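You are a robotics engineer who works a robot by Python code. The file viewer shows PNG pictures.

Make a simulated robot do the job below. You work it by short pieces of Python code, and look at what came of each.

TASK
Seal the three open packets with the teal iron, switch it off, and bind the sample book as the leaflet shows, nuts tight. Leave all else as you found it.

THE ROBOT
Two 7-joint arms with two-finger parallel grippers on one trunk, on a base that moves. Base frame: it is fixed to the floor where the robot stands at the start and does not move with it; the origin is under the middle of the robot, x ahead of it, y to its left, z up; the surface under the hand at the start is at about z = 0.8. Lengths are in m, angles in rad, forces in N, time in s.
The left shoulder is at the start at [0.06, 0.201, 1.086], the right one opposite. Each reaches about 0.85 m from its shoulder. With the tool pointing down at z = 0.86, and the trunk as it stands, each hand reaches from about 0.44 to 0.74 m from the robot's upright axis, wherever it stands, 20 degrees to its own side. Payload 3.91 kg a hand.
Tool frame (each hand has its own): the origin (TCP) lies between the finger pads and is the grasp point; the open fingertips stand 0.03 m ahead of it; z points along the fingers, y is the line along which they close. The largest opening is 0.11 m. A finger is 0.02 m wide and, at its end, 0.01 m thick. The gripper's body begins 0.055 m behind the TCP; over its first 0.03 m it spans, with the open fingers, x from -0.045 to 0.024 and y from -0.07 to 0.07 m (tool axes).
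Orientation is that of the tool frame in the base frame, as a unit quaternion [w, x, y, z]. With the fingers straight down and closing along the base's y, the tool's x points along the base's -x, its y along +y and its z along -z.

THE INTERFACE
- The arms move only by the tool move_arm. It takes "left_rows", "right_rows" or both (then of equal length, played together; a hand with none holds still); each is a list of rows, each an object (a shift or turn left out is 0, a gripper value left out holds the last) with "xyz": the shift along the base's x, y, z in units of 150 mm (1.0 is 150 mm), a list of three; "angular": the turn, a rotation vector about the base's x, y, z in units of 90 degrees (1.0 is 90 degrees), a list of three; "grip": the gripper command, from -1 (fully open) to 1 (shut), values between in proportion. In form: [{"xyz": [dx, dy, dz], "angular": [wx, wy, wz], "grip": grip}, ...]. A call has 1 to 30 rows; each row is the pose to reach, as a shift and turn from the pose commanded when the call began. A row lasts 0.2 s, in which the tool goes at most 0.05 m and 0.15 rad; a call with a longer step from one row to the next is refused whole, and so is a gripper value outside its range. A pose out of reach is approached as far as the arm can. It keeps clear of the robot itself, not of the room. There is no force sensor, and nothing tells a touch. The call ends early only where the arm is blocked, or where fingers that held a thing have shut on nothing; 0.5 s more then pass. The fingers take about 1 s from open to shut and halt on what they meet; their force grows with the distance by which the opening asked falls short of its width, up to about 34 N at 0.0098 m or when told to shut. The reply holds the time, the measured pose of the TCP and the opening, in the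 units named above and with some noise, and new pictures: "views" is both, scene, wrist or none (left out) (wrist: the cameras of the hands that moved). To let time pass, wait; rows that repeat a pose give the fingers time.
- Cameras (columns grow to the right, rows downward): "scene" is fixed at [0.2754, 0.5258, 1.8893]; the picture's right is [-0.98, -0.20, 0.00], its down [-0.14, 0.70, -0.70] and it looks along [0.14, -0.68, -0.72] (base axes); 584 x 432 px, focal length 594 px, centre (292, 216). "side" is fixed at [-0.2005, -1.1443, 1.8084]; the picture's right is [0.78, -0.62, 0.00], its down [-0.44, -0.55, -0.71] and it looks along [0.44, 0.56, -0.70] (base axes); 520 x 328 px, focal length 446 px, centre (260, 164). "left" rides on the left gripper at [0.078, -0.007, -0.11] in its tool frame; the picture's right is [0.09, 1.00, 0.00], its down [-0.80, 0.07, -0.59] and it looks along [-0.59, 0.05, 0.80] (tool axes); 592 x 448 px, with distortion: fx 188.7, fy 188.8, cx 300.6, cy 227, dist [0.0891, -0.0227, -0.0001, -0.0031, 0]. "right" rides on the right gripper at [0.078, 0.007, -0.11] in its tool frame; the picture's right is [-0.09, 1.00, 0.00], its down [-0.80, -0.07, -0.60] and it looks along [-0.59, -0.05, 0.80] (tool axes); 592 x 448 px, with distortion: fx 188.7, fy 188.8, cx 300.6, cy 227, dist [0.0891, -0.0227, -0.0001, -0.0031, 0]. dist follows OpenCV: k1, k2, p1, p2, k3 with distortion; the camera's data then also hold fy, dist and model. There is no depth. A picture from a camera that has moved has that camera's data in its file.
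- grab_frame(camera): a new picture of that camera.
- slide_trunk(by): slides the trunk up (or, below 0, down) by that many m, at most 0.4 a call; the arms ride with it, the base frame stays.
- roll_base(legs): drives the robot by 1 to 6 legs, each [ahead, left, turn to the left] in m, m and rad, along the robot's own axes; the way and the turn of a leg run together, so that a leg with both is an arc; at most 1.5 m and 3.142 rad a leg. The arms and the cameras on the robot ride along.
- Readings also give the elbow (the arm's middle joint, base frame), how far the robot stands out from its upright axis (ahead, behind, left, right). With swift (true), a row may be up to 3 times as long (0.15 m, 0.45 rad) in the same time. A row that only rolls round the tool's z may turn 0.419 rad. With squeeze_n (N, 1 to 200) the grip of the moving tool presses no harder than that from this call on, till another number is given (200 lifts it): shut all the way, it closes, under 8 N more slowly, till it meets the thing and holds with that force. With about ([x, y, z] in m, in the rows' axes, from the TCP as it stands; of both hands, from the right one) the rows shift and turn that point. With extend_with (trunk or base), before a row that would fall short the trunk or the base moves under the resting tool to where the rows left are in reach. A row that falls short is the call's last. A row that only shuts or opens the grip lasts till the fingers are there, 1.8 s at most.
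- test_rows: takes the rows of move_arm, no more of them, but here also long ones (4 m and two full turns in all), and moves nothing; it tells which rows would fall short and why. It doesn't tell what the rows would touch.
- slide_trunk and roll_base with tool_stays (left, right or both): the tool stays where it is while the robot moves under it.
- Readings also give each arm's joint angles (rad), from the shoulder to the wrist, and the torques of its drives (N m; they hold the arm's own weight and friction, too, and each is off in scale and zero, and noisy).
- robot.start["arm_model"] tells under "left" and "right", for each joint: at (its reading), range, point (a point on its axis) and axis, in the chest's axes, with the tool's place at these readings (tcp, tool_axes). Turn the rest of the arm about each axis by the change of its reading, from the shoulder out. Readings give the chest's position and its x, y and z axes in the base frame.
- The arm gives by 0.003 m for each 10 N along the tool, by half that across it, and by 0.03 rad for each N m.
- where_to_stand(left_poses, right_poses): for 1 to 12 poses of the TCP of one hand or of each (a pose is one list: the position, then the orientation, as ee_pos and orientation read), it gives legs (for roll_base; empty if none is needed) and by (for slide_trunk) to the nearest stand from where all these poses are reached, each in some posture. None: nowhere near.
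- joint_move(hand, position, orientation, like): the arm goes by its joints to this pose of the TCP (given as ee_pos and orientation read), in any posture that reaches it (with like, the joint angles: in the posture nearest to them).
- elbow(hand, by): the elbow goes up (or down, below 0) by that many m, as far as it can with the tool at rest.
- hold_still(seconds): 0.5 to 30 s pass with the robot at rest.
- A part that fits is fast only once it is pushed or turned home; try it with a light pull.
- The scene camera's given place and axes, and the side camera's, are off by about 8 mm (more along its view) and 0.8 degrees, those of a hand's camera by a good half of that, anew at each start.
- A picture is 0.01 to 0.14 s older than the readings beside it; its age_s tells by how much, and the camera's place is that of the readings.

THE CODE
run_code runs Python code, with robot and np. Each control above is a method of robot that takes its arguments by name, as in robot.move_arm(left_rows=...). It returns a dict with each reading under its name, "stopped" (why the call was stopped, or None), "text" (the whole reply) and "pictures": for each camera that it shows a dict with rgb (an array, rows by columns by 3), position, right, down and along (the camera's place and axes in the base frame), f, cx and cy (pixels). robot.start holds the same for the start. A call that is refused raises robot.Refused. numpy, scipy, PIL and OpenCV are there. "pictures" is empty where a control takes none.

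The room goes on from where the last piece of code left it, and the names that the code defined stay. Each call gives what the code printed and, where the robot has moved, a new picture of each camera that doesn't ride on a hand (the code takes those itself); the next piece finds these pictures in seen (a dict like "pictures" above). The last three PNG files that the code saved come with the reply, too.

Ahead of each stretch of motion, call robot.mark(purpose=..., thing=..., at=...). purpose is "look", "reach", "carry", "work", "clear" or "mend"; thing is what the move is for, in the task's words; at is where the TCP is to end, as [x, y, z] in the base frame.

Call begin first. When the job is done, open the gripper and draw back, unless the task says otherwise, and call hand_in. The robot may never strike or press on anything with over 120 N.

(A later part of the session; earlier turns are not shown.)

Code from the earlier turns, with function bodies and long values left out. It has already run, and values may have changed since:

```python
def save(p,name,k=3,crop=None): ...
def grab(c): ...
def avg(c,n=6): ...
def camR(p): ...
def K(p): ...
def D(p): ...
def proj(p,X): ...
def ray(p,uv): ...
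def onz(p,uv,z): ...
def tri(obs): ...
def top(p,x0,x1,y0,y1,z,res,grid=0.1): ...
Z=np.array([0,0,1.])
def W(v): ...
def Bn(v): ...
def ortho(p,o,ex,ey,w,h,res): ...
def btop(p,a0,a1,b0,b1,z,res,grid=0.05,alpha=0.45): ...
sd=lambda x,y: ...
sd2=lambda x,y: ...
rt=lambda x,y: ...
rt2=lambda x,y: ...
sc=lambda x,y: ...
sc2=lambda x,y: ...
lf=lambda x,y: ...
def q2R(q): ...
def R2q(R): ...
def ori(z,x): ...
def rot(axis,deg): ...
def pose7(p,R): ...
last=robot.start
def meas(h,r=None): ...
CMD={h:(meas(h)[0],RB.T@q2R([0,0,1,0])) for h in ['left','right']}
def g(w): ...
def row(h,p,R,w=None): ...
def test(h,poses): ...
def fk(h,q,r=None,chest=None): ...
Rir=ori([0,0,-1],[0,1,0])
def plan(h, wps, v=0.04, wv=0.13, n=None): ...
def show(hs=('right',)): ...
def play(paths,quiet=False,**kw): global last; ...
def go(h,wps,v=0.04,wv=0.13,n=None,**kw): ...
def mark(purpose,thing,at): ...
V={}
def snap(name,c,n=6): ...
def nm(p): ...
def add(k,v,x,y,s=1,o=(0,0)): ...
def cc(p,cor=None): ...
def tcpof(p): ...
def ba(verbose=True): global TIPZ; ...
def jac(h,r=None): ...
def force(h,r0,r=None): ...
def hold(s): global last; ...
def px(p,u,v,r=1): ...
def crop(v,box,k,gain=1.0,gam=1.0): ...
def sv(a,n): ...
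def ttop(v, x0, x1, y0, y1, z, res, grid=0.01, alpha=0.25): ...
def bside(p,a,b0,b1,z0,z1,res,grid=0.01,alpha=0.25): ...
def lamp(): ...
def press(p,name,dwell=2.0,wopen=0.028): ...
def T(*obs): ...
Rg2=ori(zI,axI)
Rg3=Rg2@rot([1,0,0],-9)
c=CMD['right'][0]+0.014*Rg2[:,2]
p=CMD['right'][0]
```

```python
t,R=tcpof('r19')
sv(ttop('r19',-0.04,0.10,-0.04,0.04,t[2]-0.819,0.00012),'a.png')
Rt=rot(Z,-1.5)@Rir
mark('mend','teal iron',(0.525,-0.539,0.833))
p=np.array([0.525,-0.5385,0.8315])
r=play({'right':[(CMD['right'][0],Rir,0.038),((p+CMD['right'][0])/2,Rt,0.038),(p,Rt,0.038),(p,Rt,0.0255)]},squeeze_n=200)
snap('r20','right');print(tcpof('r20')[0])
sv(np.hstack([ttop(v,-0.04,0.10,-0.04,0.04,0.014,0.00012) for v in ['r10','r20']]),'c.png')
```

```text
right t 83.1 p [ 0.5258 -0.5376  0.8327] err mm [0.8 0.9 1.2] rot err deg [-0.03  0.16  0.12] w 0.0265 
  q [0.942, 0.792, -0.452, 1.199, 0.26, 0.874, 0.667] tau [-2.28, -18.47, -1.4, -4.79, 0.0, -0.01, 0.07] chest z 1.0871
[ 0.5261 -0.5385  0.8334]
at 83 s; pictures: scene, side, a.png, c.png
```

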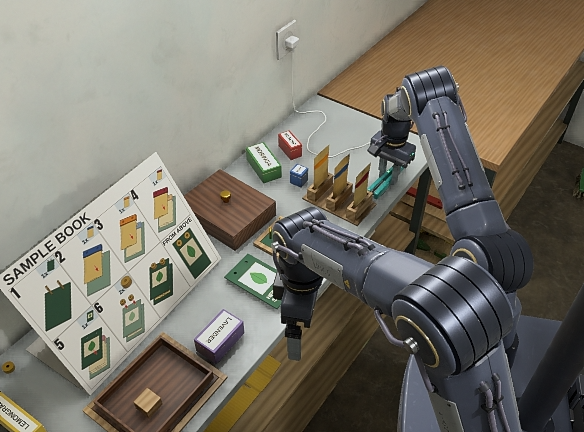

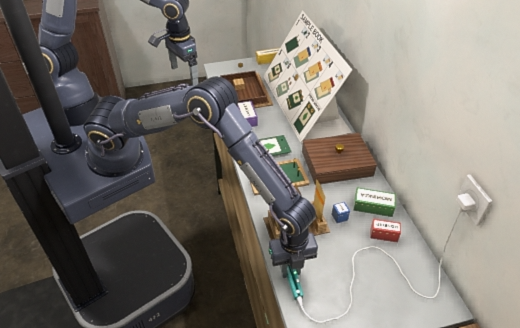

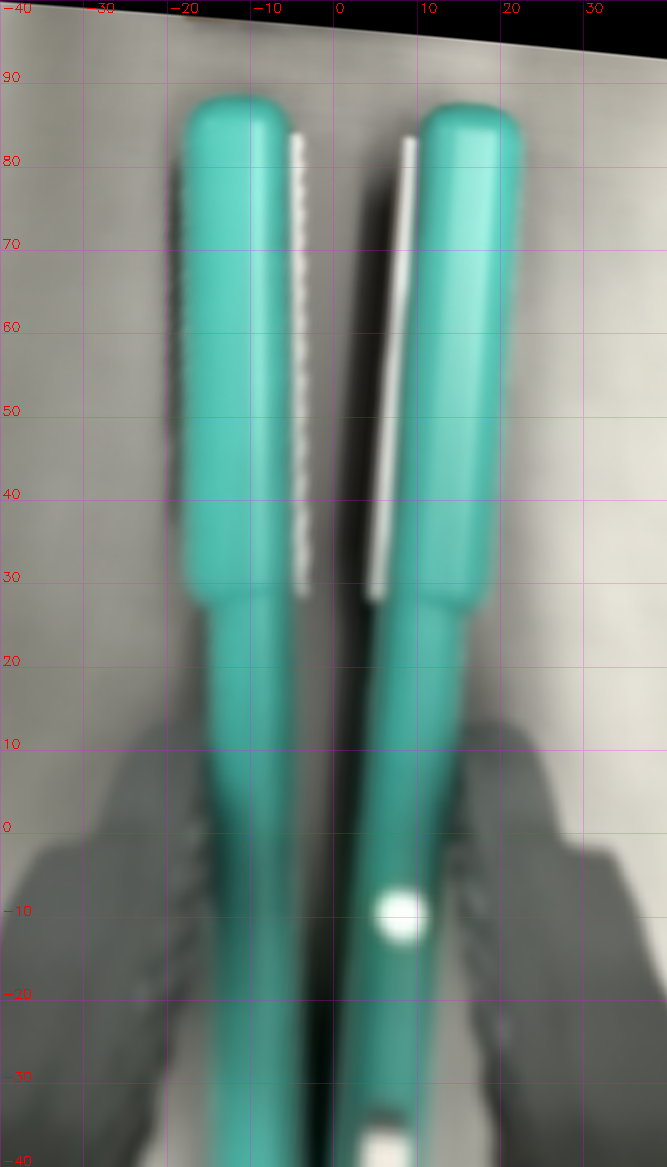

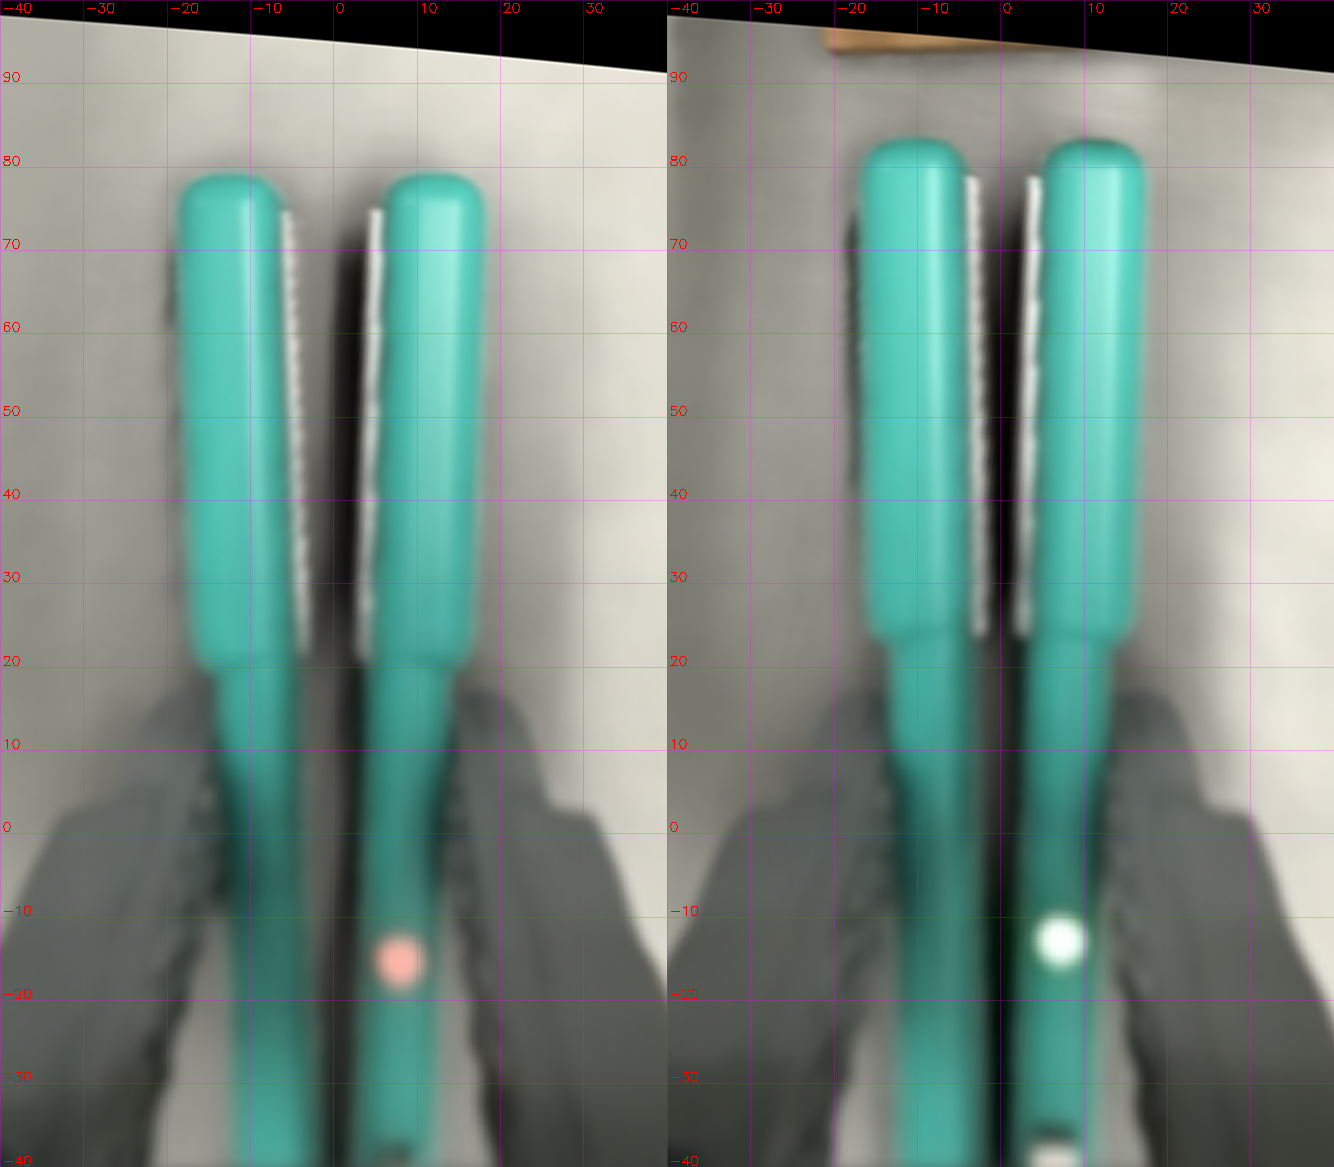

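```python
from scipy import ndimage
def ledpos(p):
    a=np.asarray(p['rgb'],float)[195:245,300:335,0];s=ndimage.gaussian_filter(a,1.5)-ndimage.gaussian_filter(a,4)
    s[:, :8]=-99;s[:,22:]=-99;s[40:]=-99
    y,x=np.unravel_index(s.argmax(),s.shape);w=a[y-4:y+5,x-4:x+5];w=np.clip(w-(w.max()+w.min())/2,0,None);cy,cx=ndimage.center_of_mass(w)
    return np.round([300+x-4+cx+.5,195+y-4+cy+.5],2)
print(ledpos(V['r20']))
p=np.array([0.525,-0.5385,0.8395])
r=go('right',[(p,Rir)],n=2);print(ledpos(snap('r21','right',3)))
r=play({'right':[(p,Rir,0.015)]},quiet=True);print(last['time'],last['right_gripper_width'],ledpos(snap('r22','right',3)))
r=play({'right':[(p,Rir,0.0215)]},quiet=True);print(last['time'],last['right_gripper_width'],ledpos(snap('r23','right',3)))
r=play({'right':[(p,Rir,0.025)]},quiet=True);print(last['time'],last['right_gripper_width'],ledpos(snap('r24','right',3)))
sv(np.hstack([ttop(v,-0.04,0.10,-0.025,0.025,0.014,0.00014) for v in ['r21','r22','r23','r24']]),'c.png')
```

```text
[315.28 221.49]
right t 84.0 p [ 0.527  -0.5387  0.84  ] err mm [ 2.  -0.2  0.5] rot err deg [-0.29  0.19 -0.04] w 0.0265 
  q [0.939, 0.775, -0.454, 1.206, 0.25, 0.88, 0.648] tau [-2.64, -19.0, -1.64, -4.89, -0.03, -0.07, 0.08] chest z 1.0871
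[315.28 221.46]
84.9 0.0228 [313.92 221.62]
85.5 0.0234 [313.92 221.62]
86.4 0.0257 [314.09 216.33]
at 86 s; pictures: scene, side, c.png
```

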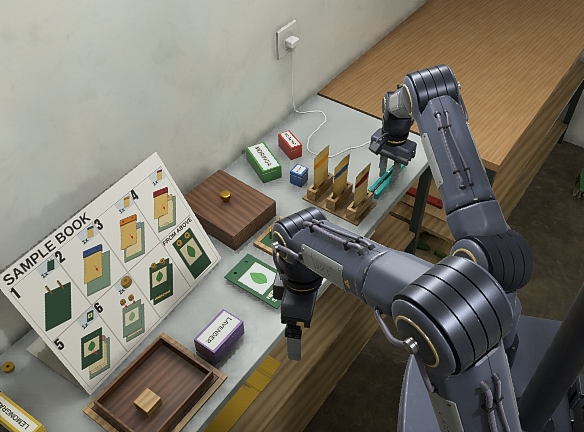

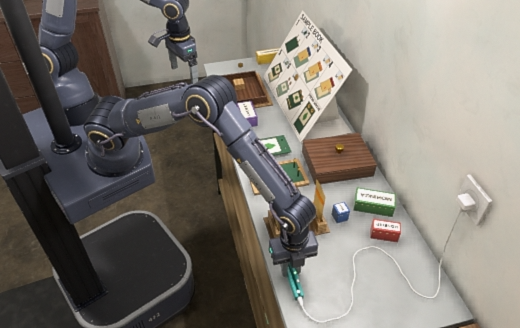

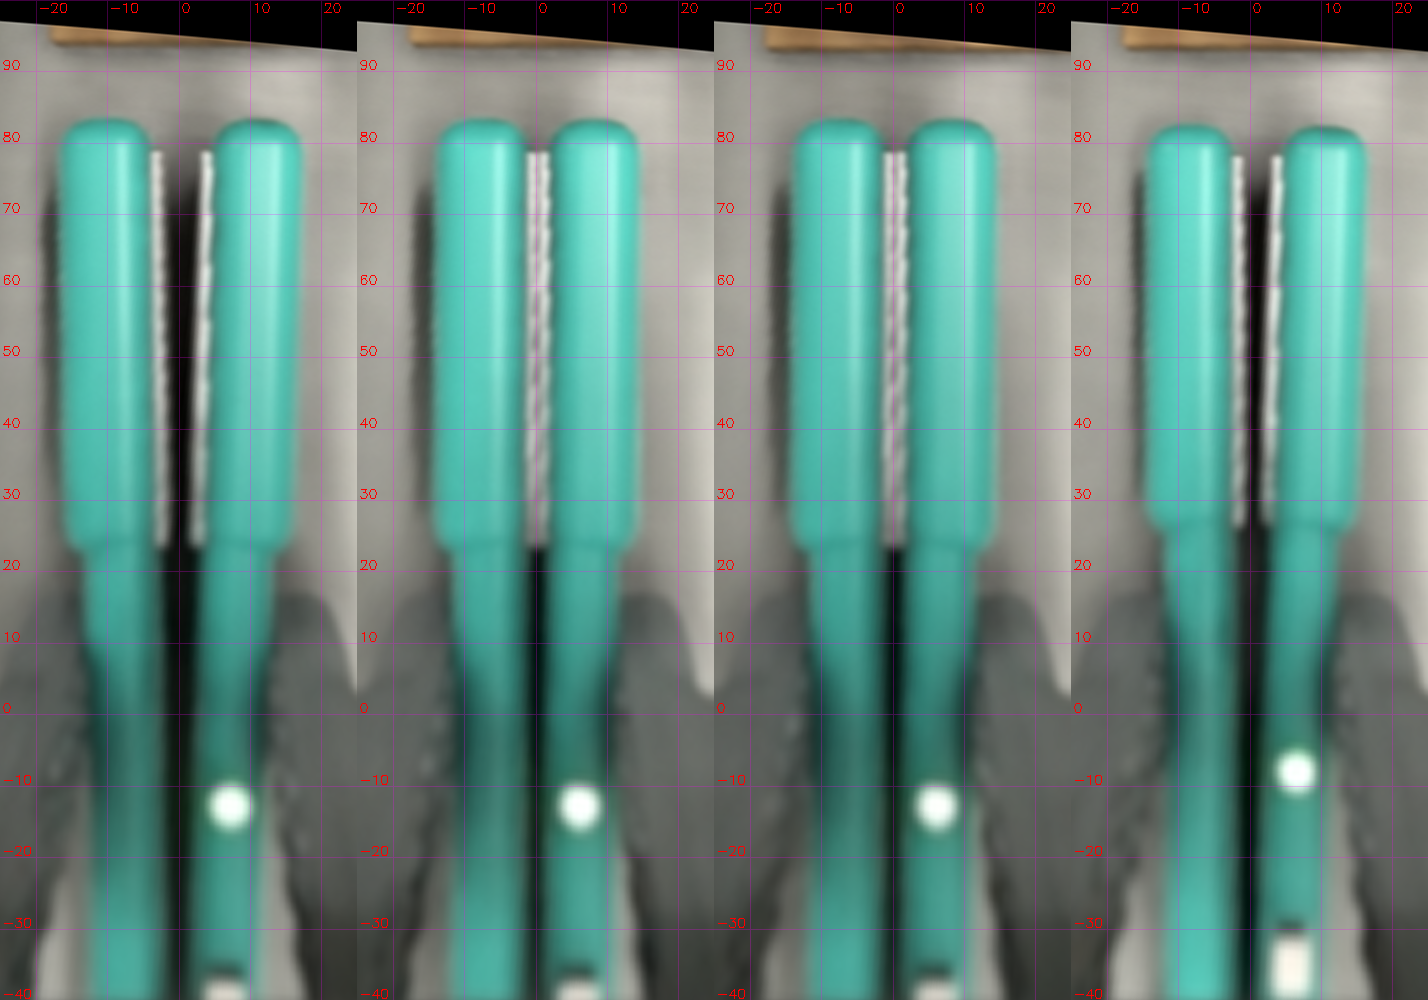

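```python
p0=np.array([0.5245,-0.5385,0.8315]);p=np.array([0.5245,-0.5385,0.838])
r=play({'right':[(CMD['right'][0],Rir,0.033),(p0,Rir,0.033),(p0,Rir,0.033),(p0,Rir,0.015),(p,Rir,0.015)]});print(ledpos(snap('r25','right',3)))
r=play({'right':[(p,Rir,0.015)]},quiet=True,squeeze_n=2);print(last['time'],last['right_gripper_width'],ledpos(snap('r26','right',3)))
for i in range(2):
    hold(0.7);print(last['time'],last['right_gripper_width'],ledpos(snap('r27','right',3)))
print(r['text'])
sv(np.hstack([ttop(v,-0.04,0.10,-0.025,0.025,0.014,0.00014) for v in ['r25','r26','r27']]),'c.png')
```

```text
right t 88.7 p [ 0.5261 -0.5391  0.8373] err mm [ 1.6 -0.6 -0.7] rot err deg [-0.25  0.03 -0.04] w 0.0229 
  q [0.942, 0.777, -0.45, 1.21, 0.253, 0.873, 0.644] tau [-2.75, -18.53, -1.59, -4.91, -0.06, 0.08, 0.04] chest z 1.0871
[314.02 222.58]
89.8 0.0235 [314.06 222.61]
90.5 0.0235 [314.02 222.58]
91.2 0.0235 [314.01 222.58]
time: 89.8
left_ee_pos: [0.373, -0.0544, 1.0501]
left_orientation: [-0.002, 0.001, 1.0, 0.001]
left_gripper_width: 0.11
left_joint angles: [-0.887, 0.59, -0.175, 1.702, -0.182, 1.094, 0.831]
left_joint torques: [-3.78, -10.21, 1.28, -5.12, 0.0, 0.0, 0.04]
left_elbow: [0.1792, 0.1622, 1.4015]
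right_ee_pos: [0.2593, -0.7078, 0.8381]
right_orientation: [0.0, 0.84, 0.542, -0.003]
right_gripper_width: 0.0235
right_joint angles: [0.939, 0.778, -0.452, 1.204, 0.251, 0.88, 0.648]
right_joint torques: [-2.11, -18.19, -1.59, -5.42, -0.05, 0.09, 0.1]
right_elbow: [0.1957, -0.4644, 1.2448]
right joints allow a turn about the tool's z of: [2.618, -4.189]
trunk travel left (down, up): [-0.53, 0.06]
robot x, y, heading: [-0.0027, -0.0019, -0.002]
stands out: [0.428, 0.287, 0.291, 0.757]
chest position: [0.0066, -0.0074, 1.0871]
chest axes: [[1.0, 0.0, -0.0064], [0.0, 1.0, 0.0069], [0.0064, -0.0069, 1.0]]
at 91 s; pictures: scene, side, c.png
```

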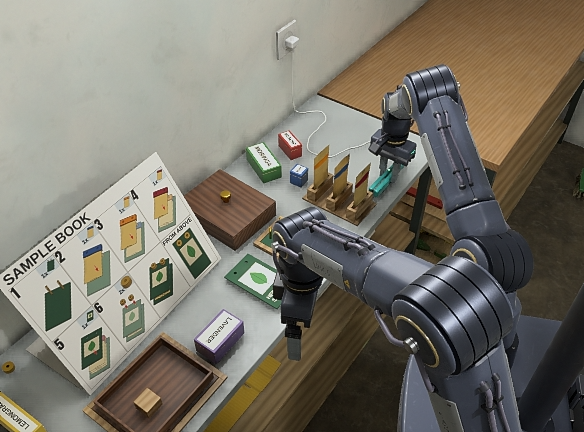

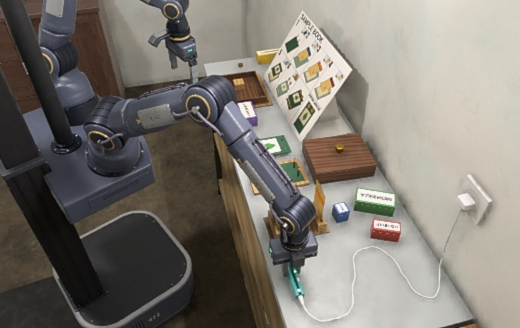

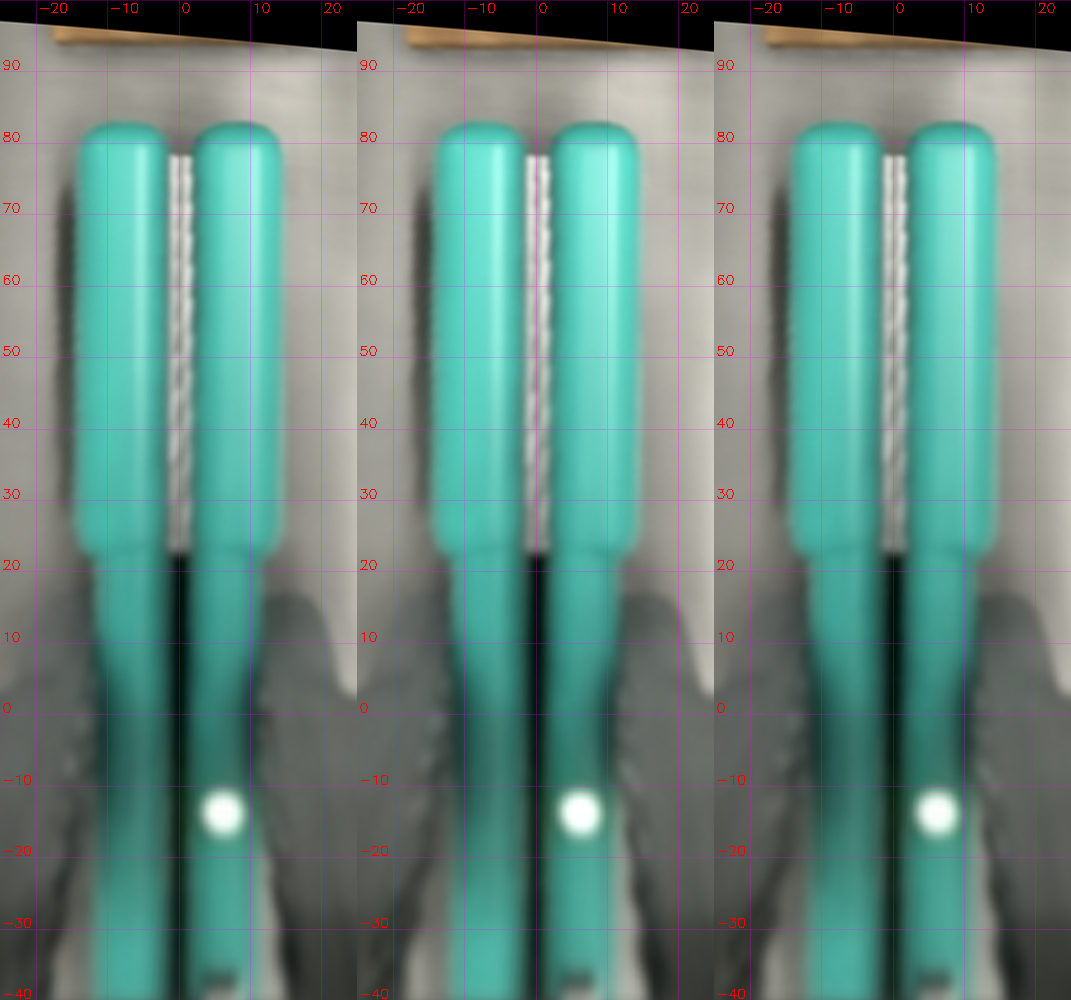

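```python
r=play({'right':[(p,Rir,0.015)]},quiet=True,squeeze_n=1);print(last['time'],last['right_gripper_width'],ledpos(snap('r28','right',3)))
hold(0.7);print(last['time'],last['right_gripper_width'],ledpos(snap('r29','right',3)))
sv(np.hstack([ttop(v,-0.04,0.10,-0.025,0.025,0.014,0.00014) for v in ['r27','r28','r29']]),'c.png')
```

```text
92.5 0.024 [314.31 222.55]
93.3 0.0239 [314.4  222.53]
at 93 s; pictures: scene, side, c.png
```

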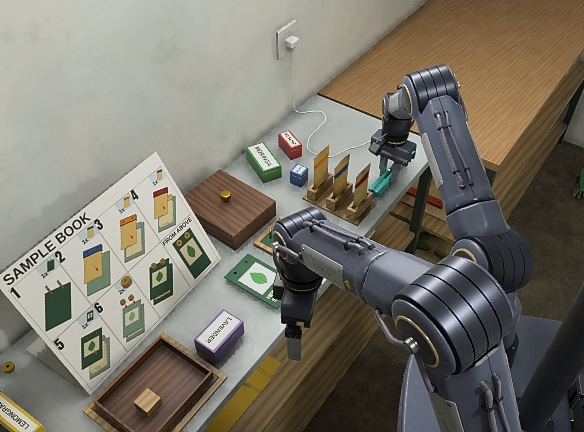

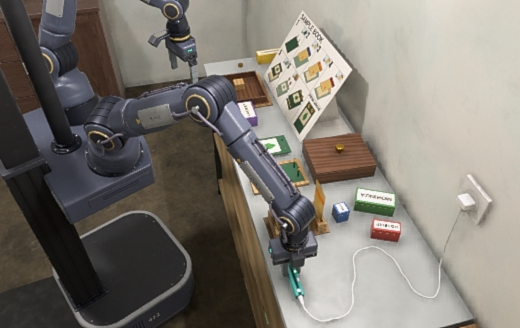

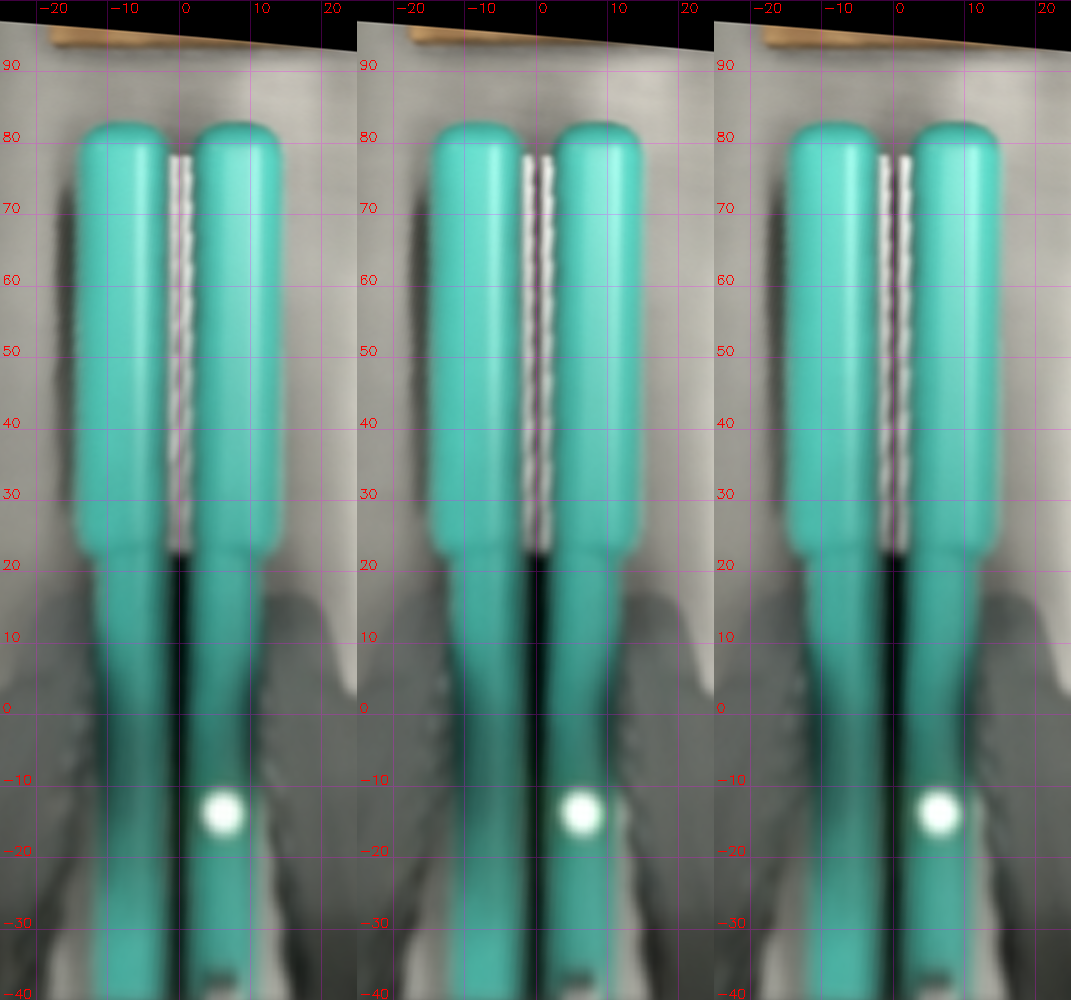

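```python
r=play({'right':[(p,Rir,0.015)]},quiet=True,squeeze_n=1);print(last['time'],last['right_gripper_width'],ledpos(snap('r30','right',3)))
r=play({'right':[(p,Rir,0.020)]},quiet=True,squeeze_n=1.05);print(last['time'],last['right_gripper_width'],ledpos(snap('r31','right',3)))
sv(np.hstack([ttop(v,-0.04,0.10,-0.025,0.025,0.014,0.00014) for v in ['r29','r30','r31']]),'c.png')
```

```text
93.5 0.0239 [314.4  222.53]
93.9 0.0239 [314.4  222.53]
at 94 s; pictures: scene, side, c.png
```

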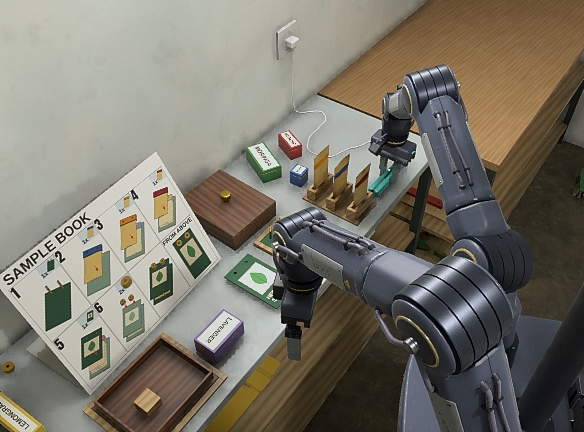

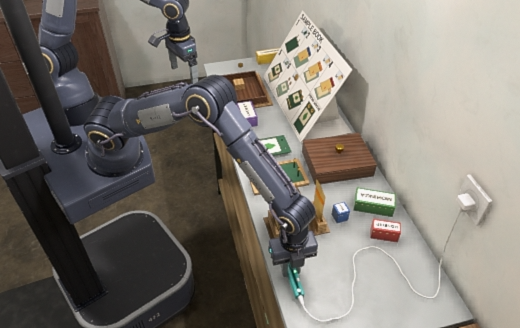

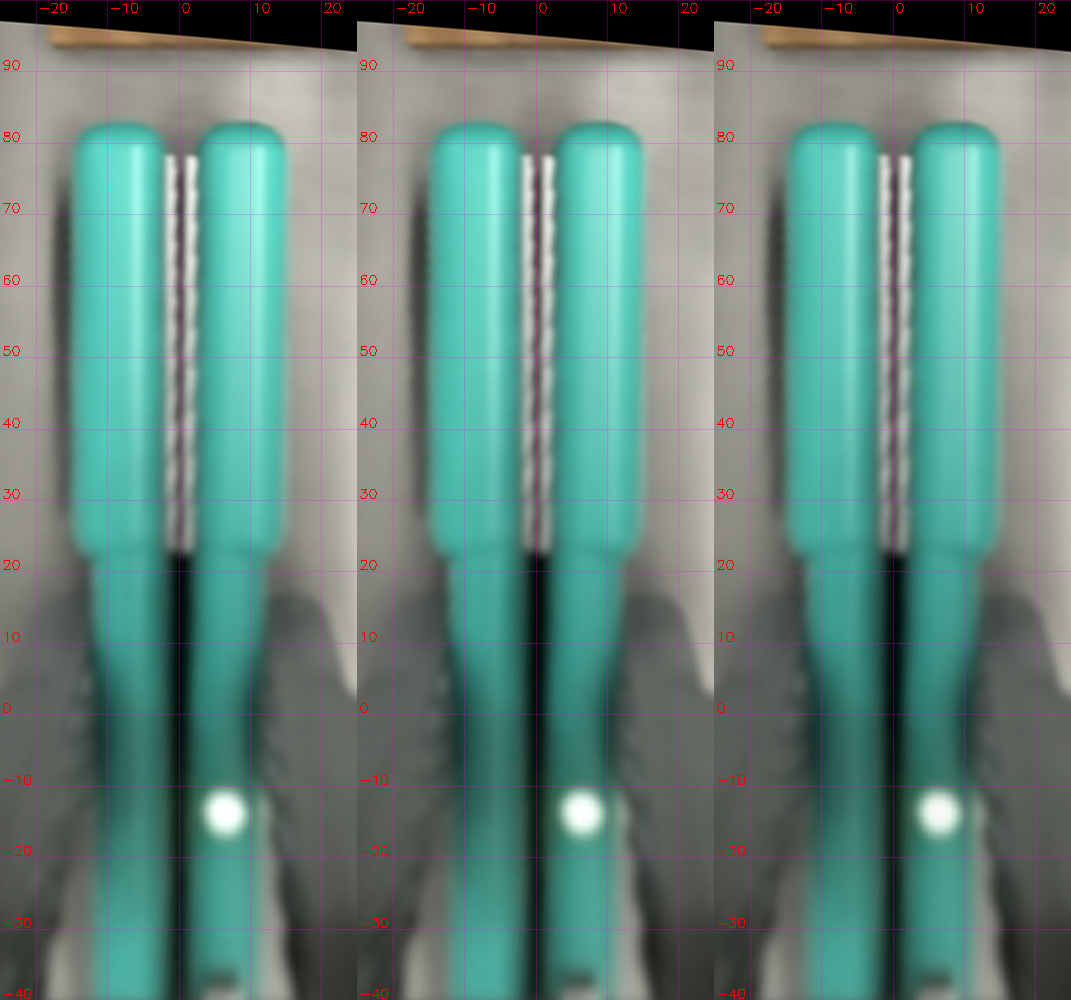

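```python
def gstep(w,**kw):
    r=play({'right':[(CMD['right'][0],CMD['right'][1],w)]},quiet=True,**kw);l=ledpos(avg('right',2));print(' t',last['time'],'ask %.4f'%w,'w',last['right_gripper_width'],l);return l
for i in range(3):
    w=last['right_gripper_width']
    l=gstep(w-0.0001,squeeze_n=1)
    if l[1]<221.5: break
    l=gstep(w-0.004)
    if l[1]<221.5: break
snap('r32','right',3)
sv(np.hstack([ttop(v,-0.04,0.10,-0.025,0.025,0.014,0.00014) for v in ['r31','r32']]),'c.png')
```

```text
t 95.0 ask 0.0238 w 0.0385 [315.75 216.69]
at 96 s; pictures: scene, side, c.png
```

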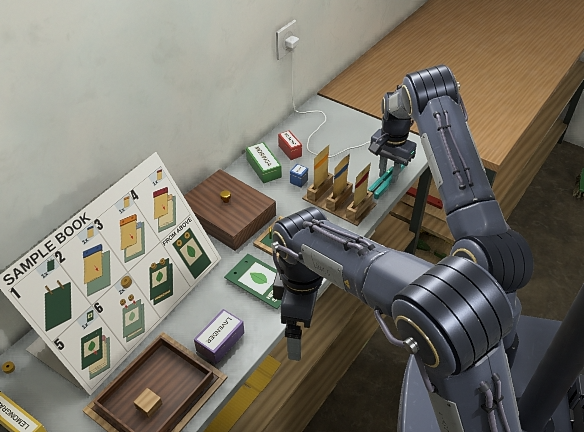

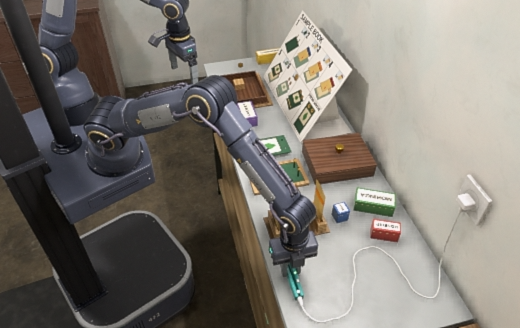

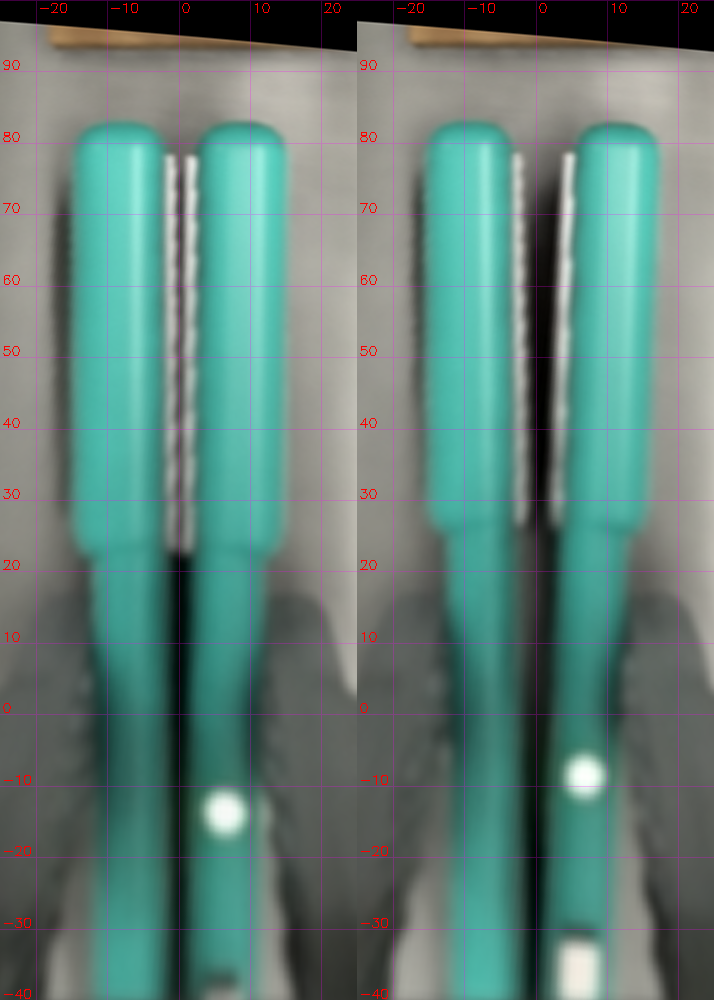

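```python
mark('mend','teal iron',(0.525,-0.539,0.833))
r=play({'right':[(CMD['right'][0],Rir,0.034),(p0,Rir,0.034),(p0,Rir,0.034),(p0,Rir,0.0268)]},squeeze_n=200);LREF=ledpos(snap('r33','right',3));print(LREF)
mark('carry','teal iron',(0.528,-0.515,0.95))
r=go('right',[((0.525,-0.538,0.85),Rir),((0.527,-0.530,0.935),Rir),((0.5275,-0.516,0.9475),Rir)],v=0.015)
print(ledpos(snap('r34','right')),tcpof('r34')[0])
sv(np.hstack([ttop(v,-0.04,0.10,-0.03,0.03,0.013,0.00012) for v in ['r33','r34']]),'c.png')
```

```text
right t 97.0 p [ 0.5269 -0.5379  0.8313] err mm [ 2.4  0.6 -0.2] rot err deg [ 0.03 -0.16 -0.14] w 0.0274 
  q [0.948, 0.789, -0.443, 1.206, 0.26, 0.864, 0.639] tau [-2.11, -18.21, -1.3, -4.95, 0.02, 0.01, 0.04] chest z 1.0871
[315.62 222.34]
right t 99.2 p [ 0.5271 -0.5171  0.9482] err mm [-0.4 -1.1  0.7] rot err deg [-0.12 -0.19 -0.14] w 0.0274 
  q [0.812, 0.548, -0.513, 1.271, 0.168, 1.042, 0.719] tau [-1.77, -15.92, -1.03, -6.4, 0.08, 0.07, 0.03] chest z 1.0871
[315.64 222.34] [ 0.5271 -0.5166  0.9492]
at 99 s; pictures: scene, side, c.png
```

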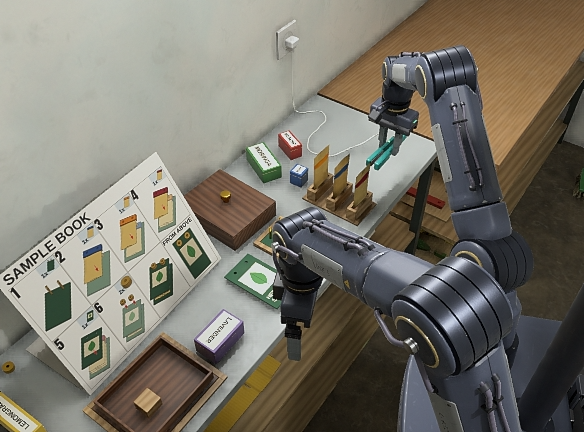

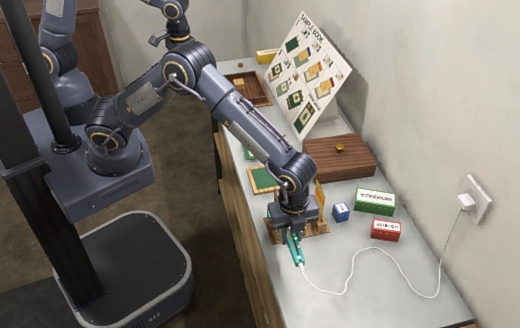

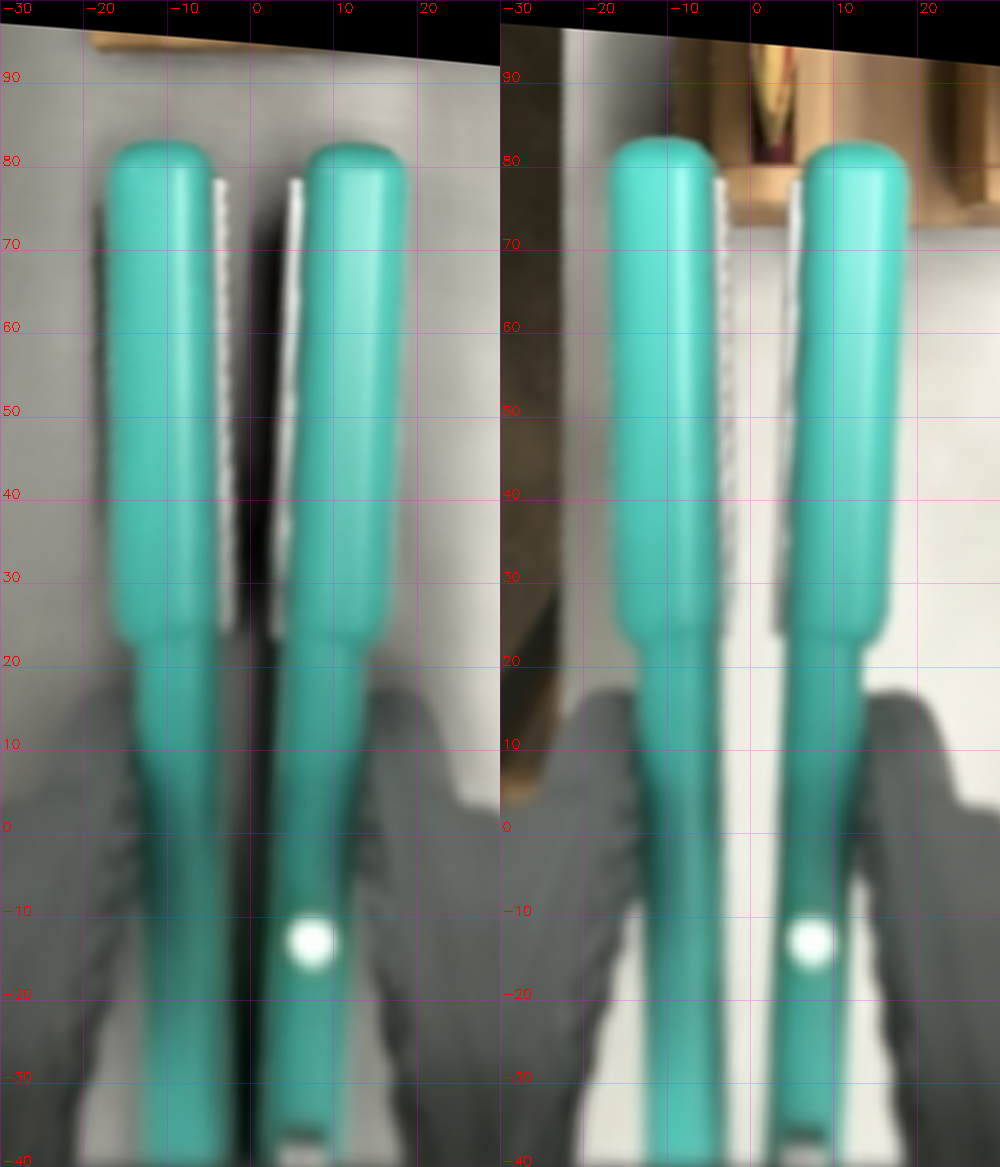

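```python
mark('work','red packet (seal it)',(0.529,-0.423,0.9495))
r=go('right',[((0.5283,-0.497,0.9485),Rir),((0.5275,-0.423,0.9485),Rir)],v=0.016)
print(ledpos(snap('r35','right')),tcpof('r35')[0]);snap('scene35','scene')
sv(np.hstack([ttop(v,-0.04,0.10,-0.03,0.03,0.011,0.00012) for v in ['r34','r35']]),'c.png')
sv(crop('scene35',(335,145,395,225),14,1.1,0.8),'b.png')
```

```text
right t 101.0 p [ 0.5271 -0.4244  0.9493] err mm [-0.4 -1.4  0.8] rot err deg [ 0.38  0.16 -0.04] w 0.0274 
  q [0.564, 0.435, -0.552, 1.532, 0.066, 0.923, 0.923] tau [-2.45, -13.52, -0.21, -5.49, 0.07, -0.02, 0.04] chest z 1.0871
[315.65 222.34] [ 0.528  -0.4235  0.9495]
at 101 s; pictures: scene, side, c.png, b.png
```

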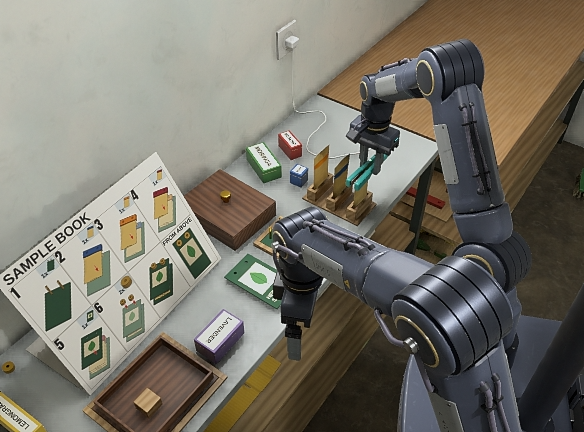

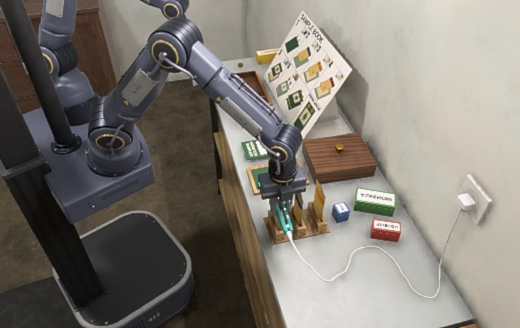

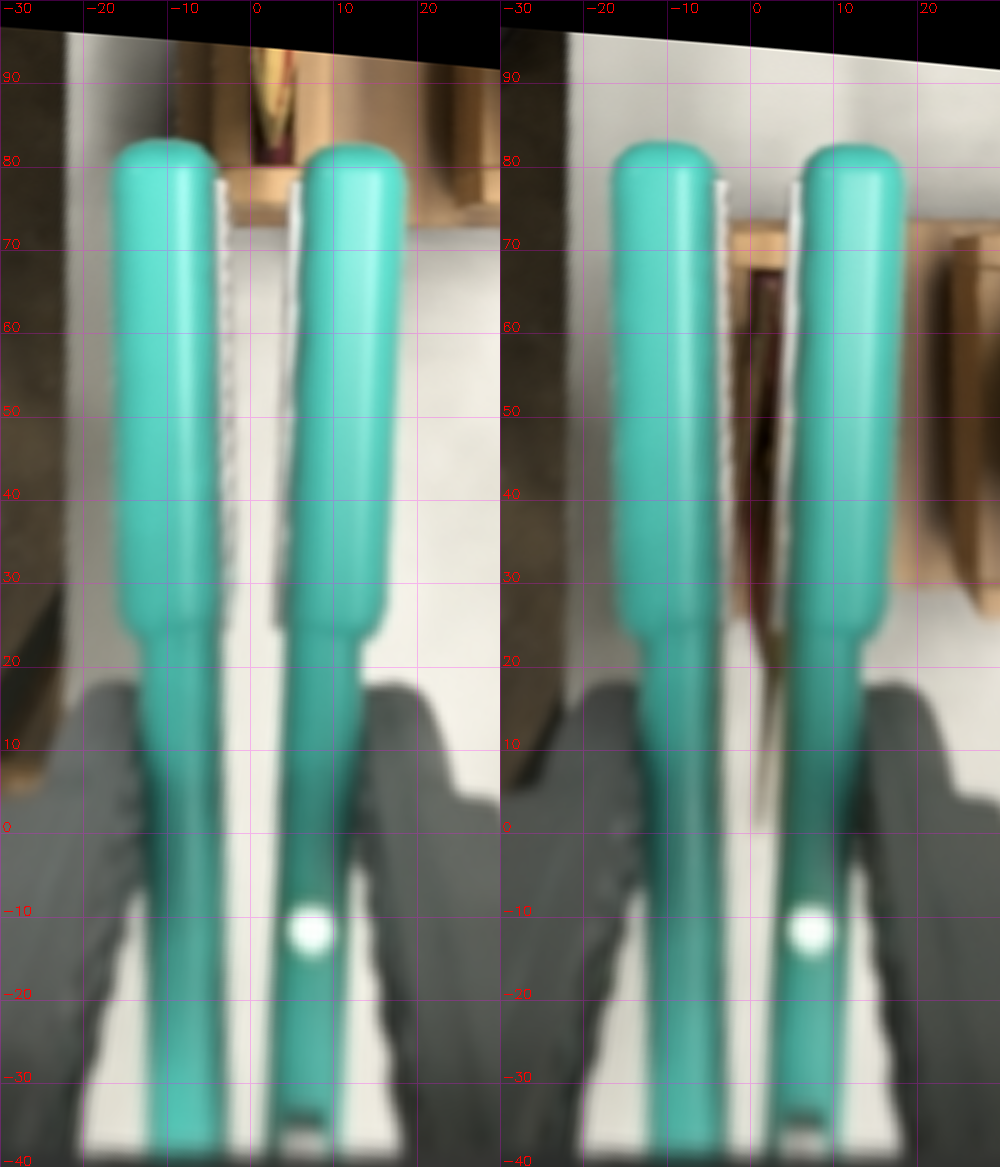

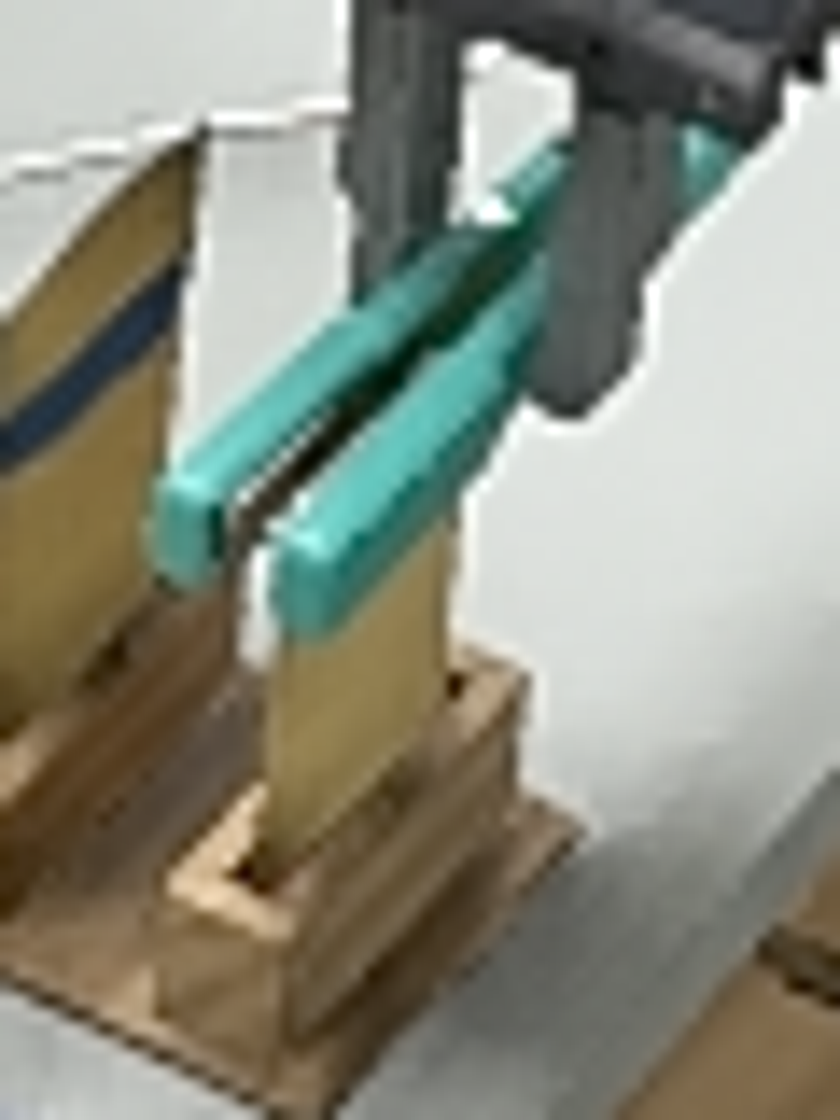

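```python
def relax():
    gstep(0.015,squeeze_n=2);return gstep(0.015,squeeze_n=1)
gstep(0.015);snap('r36','right',2);hold(1.8);relax()
snap('r37','right',3);snap('scene37','scene',3)
sv(np.hstack([ttop(v,-0.04,0.10,-0.03,0.03,0.011,0.00012) for v in ['r36','r37']]),'c.png')
```

```text
t 102.0 ask 0.0150 w 0.0231 [314.45 222.5 ]
 t 104.6 ask 0.0150 w 0.024 [314.47 222.49]
 t 105.0 ask 0.0150 w 0.0242 [314.49 222.5 ]
at 105 s; pictures: scene, side, c.png
```

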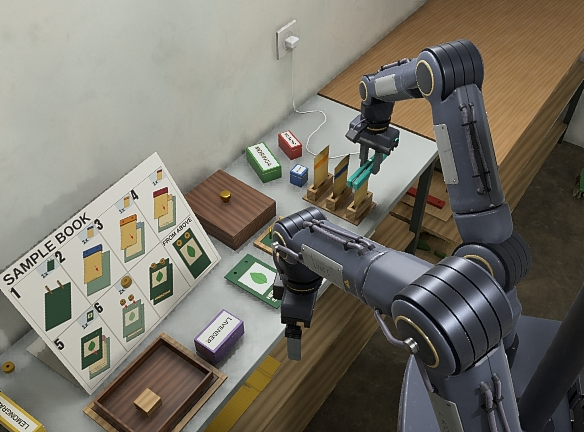

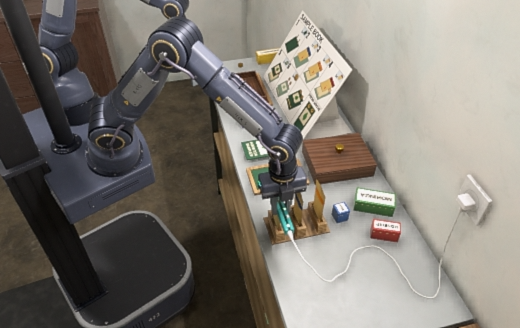

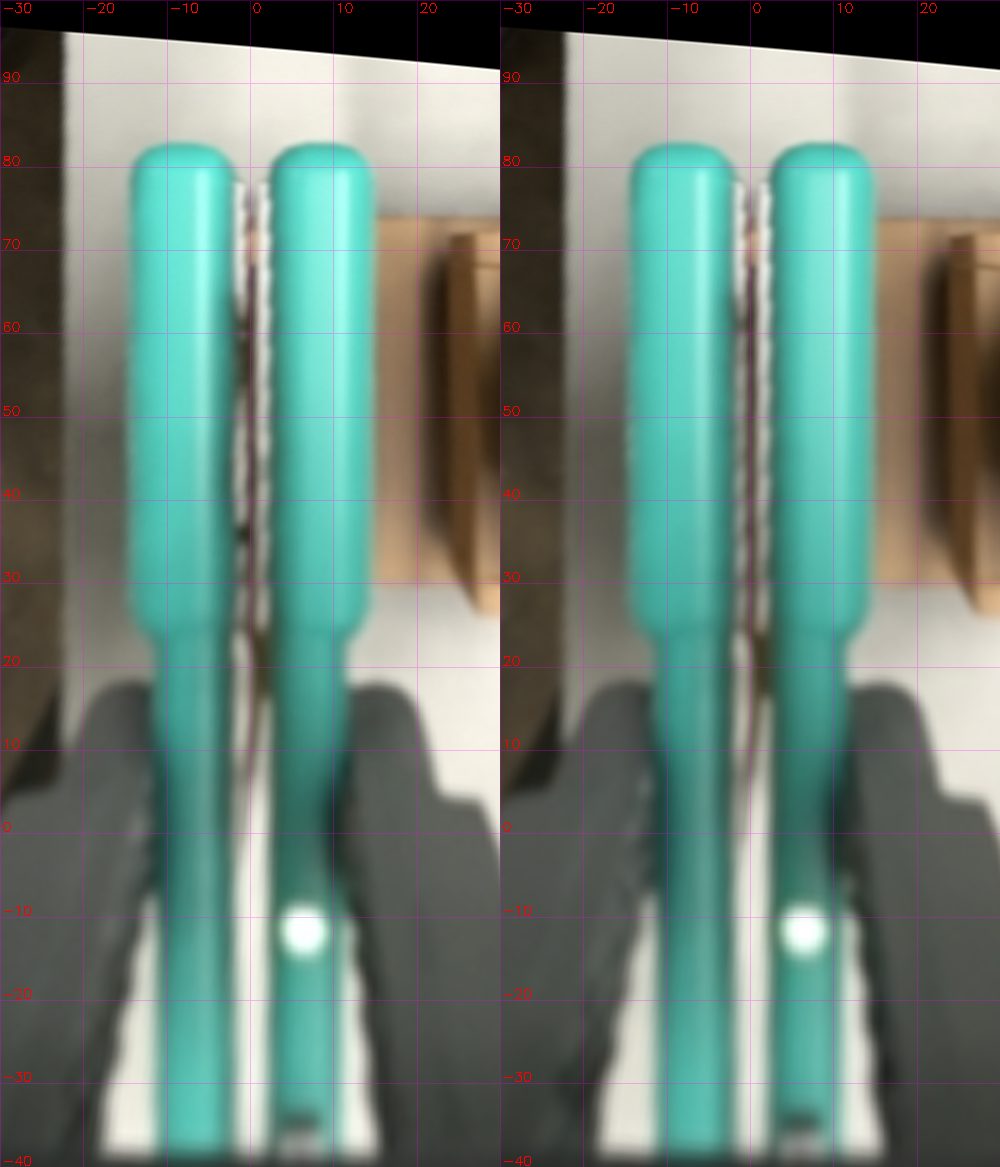

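```python
mark('clear','red packet',(0.528,-0.52,0.95))
r=go('right',[((0.5275,-0.438,0.9485),Rir)],n=4)
print(ledpos(snap('r38','right',3)));snap('scene38','scene',3)
sv(np.hstack([ttop(v,-0.04,0.10,-0.03,0.03,0.011,0.00012) for v in ['r37','r38']]),'c.png')
sv(np.hstack([crop(v,(335,145,390,225),13,1.1,0.8) for v in ['scene37','scene38']]),'b.png')
```

```text
right t 106.1 p [ 0.5288 -0.4376  0.9498] err mm [1.3 0.4 1.3] rot err deg [ 0.03  0.25 -0.04] w 0.0243 
  q [0.6, 0.454, -0.548, 1.492, 0.08, 0.939, 0.892] tau [-2.5, -13.99, -0.33, -5.63, 0.09, 0.06, 0.02] chest z 1.0871
[314.57 222.48]
at 106 s; pictures: scene, side, c.png, b.png
```

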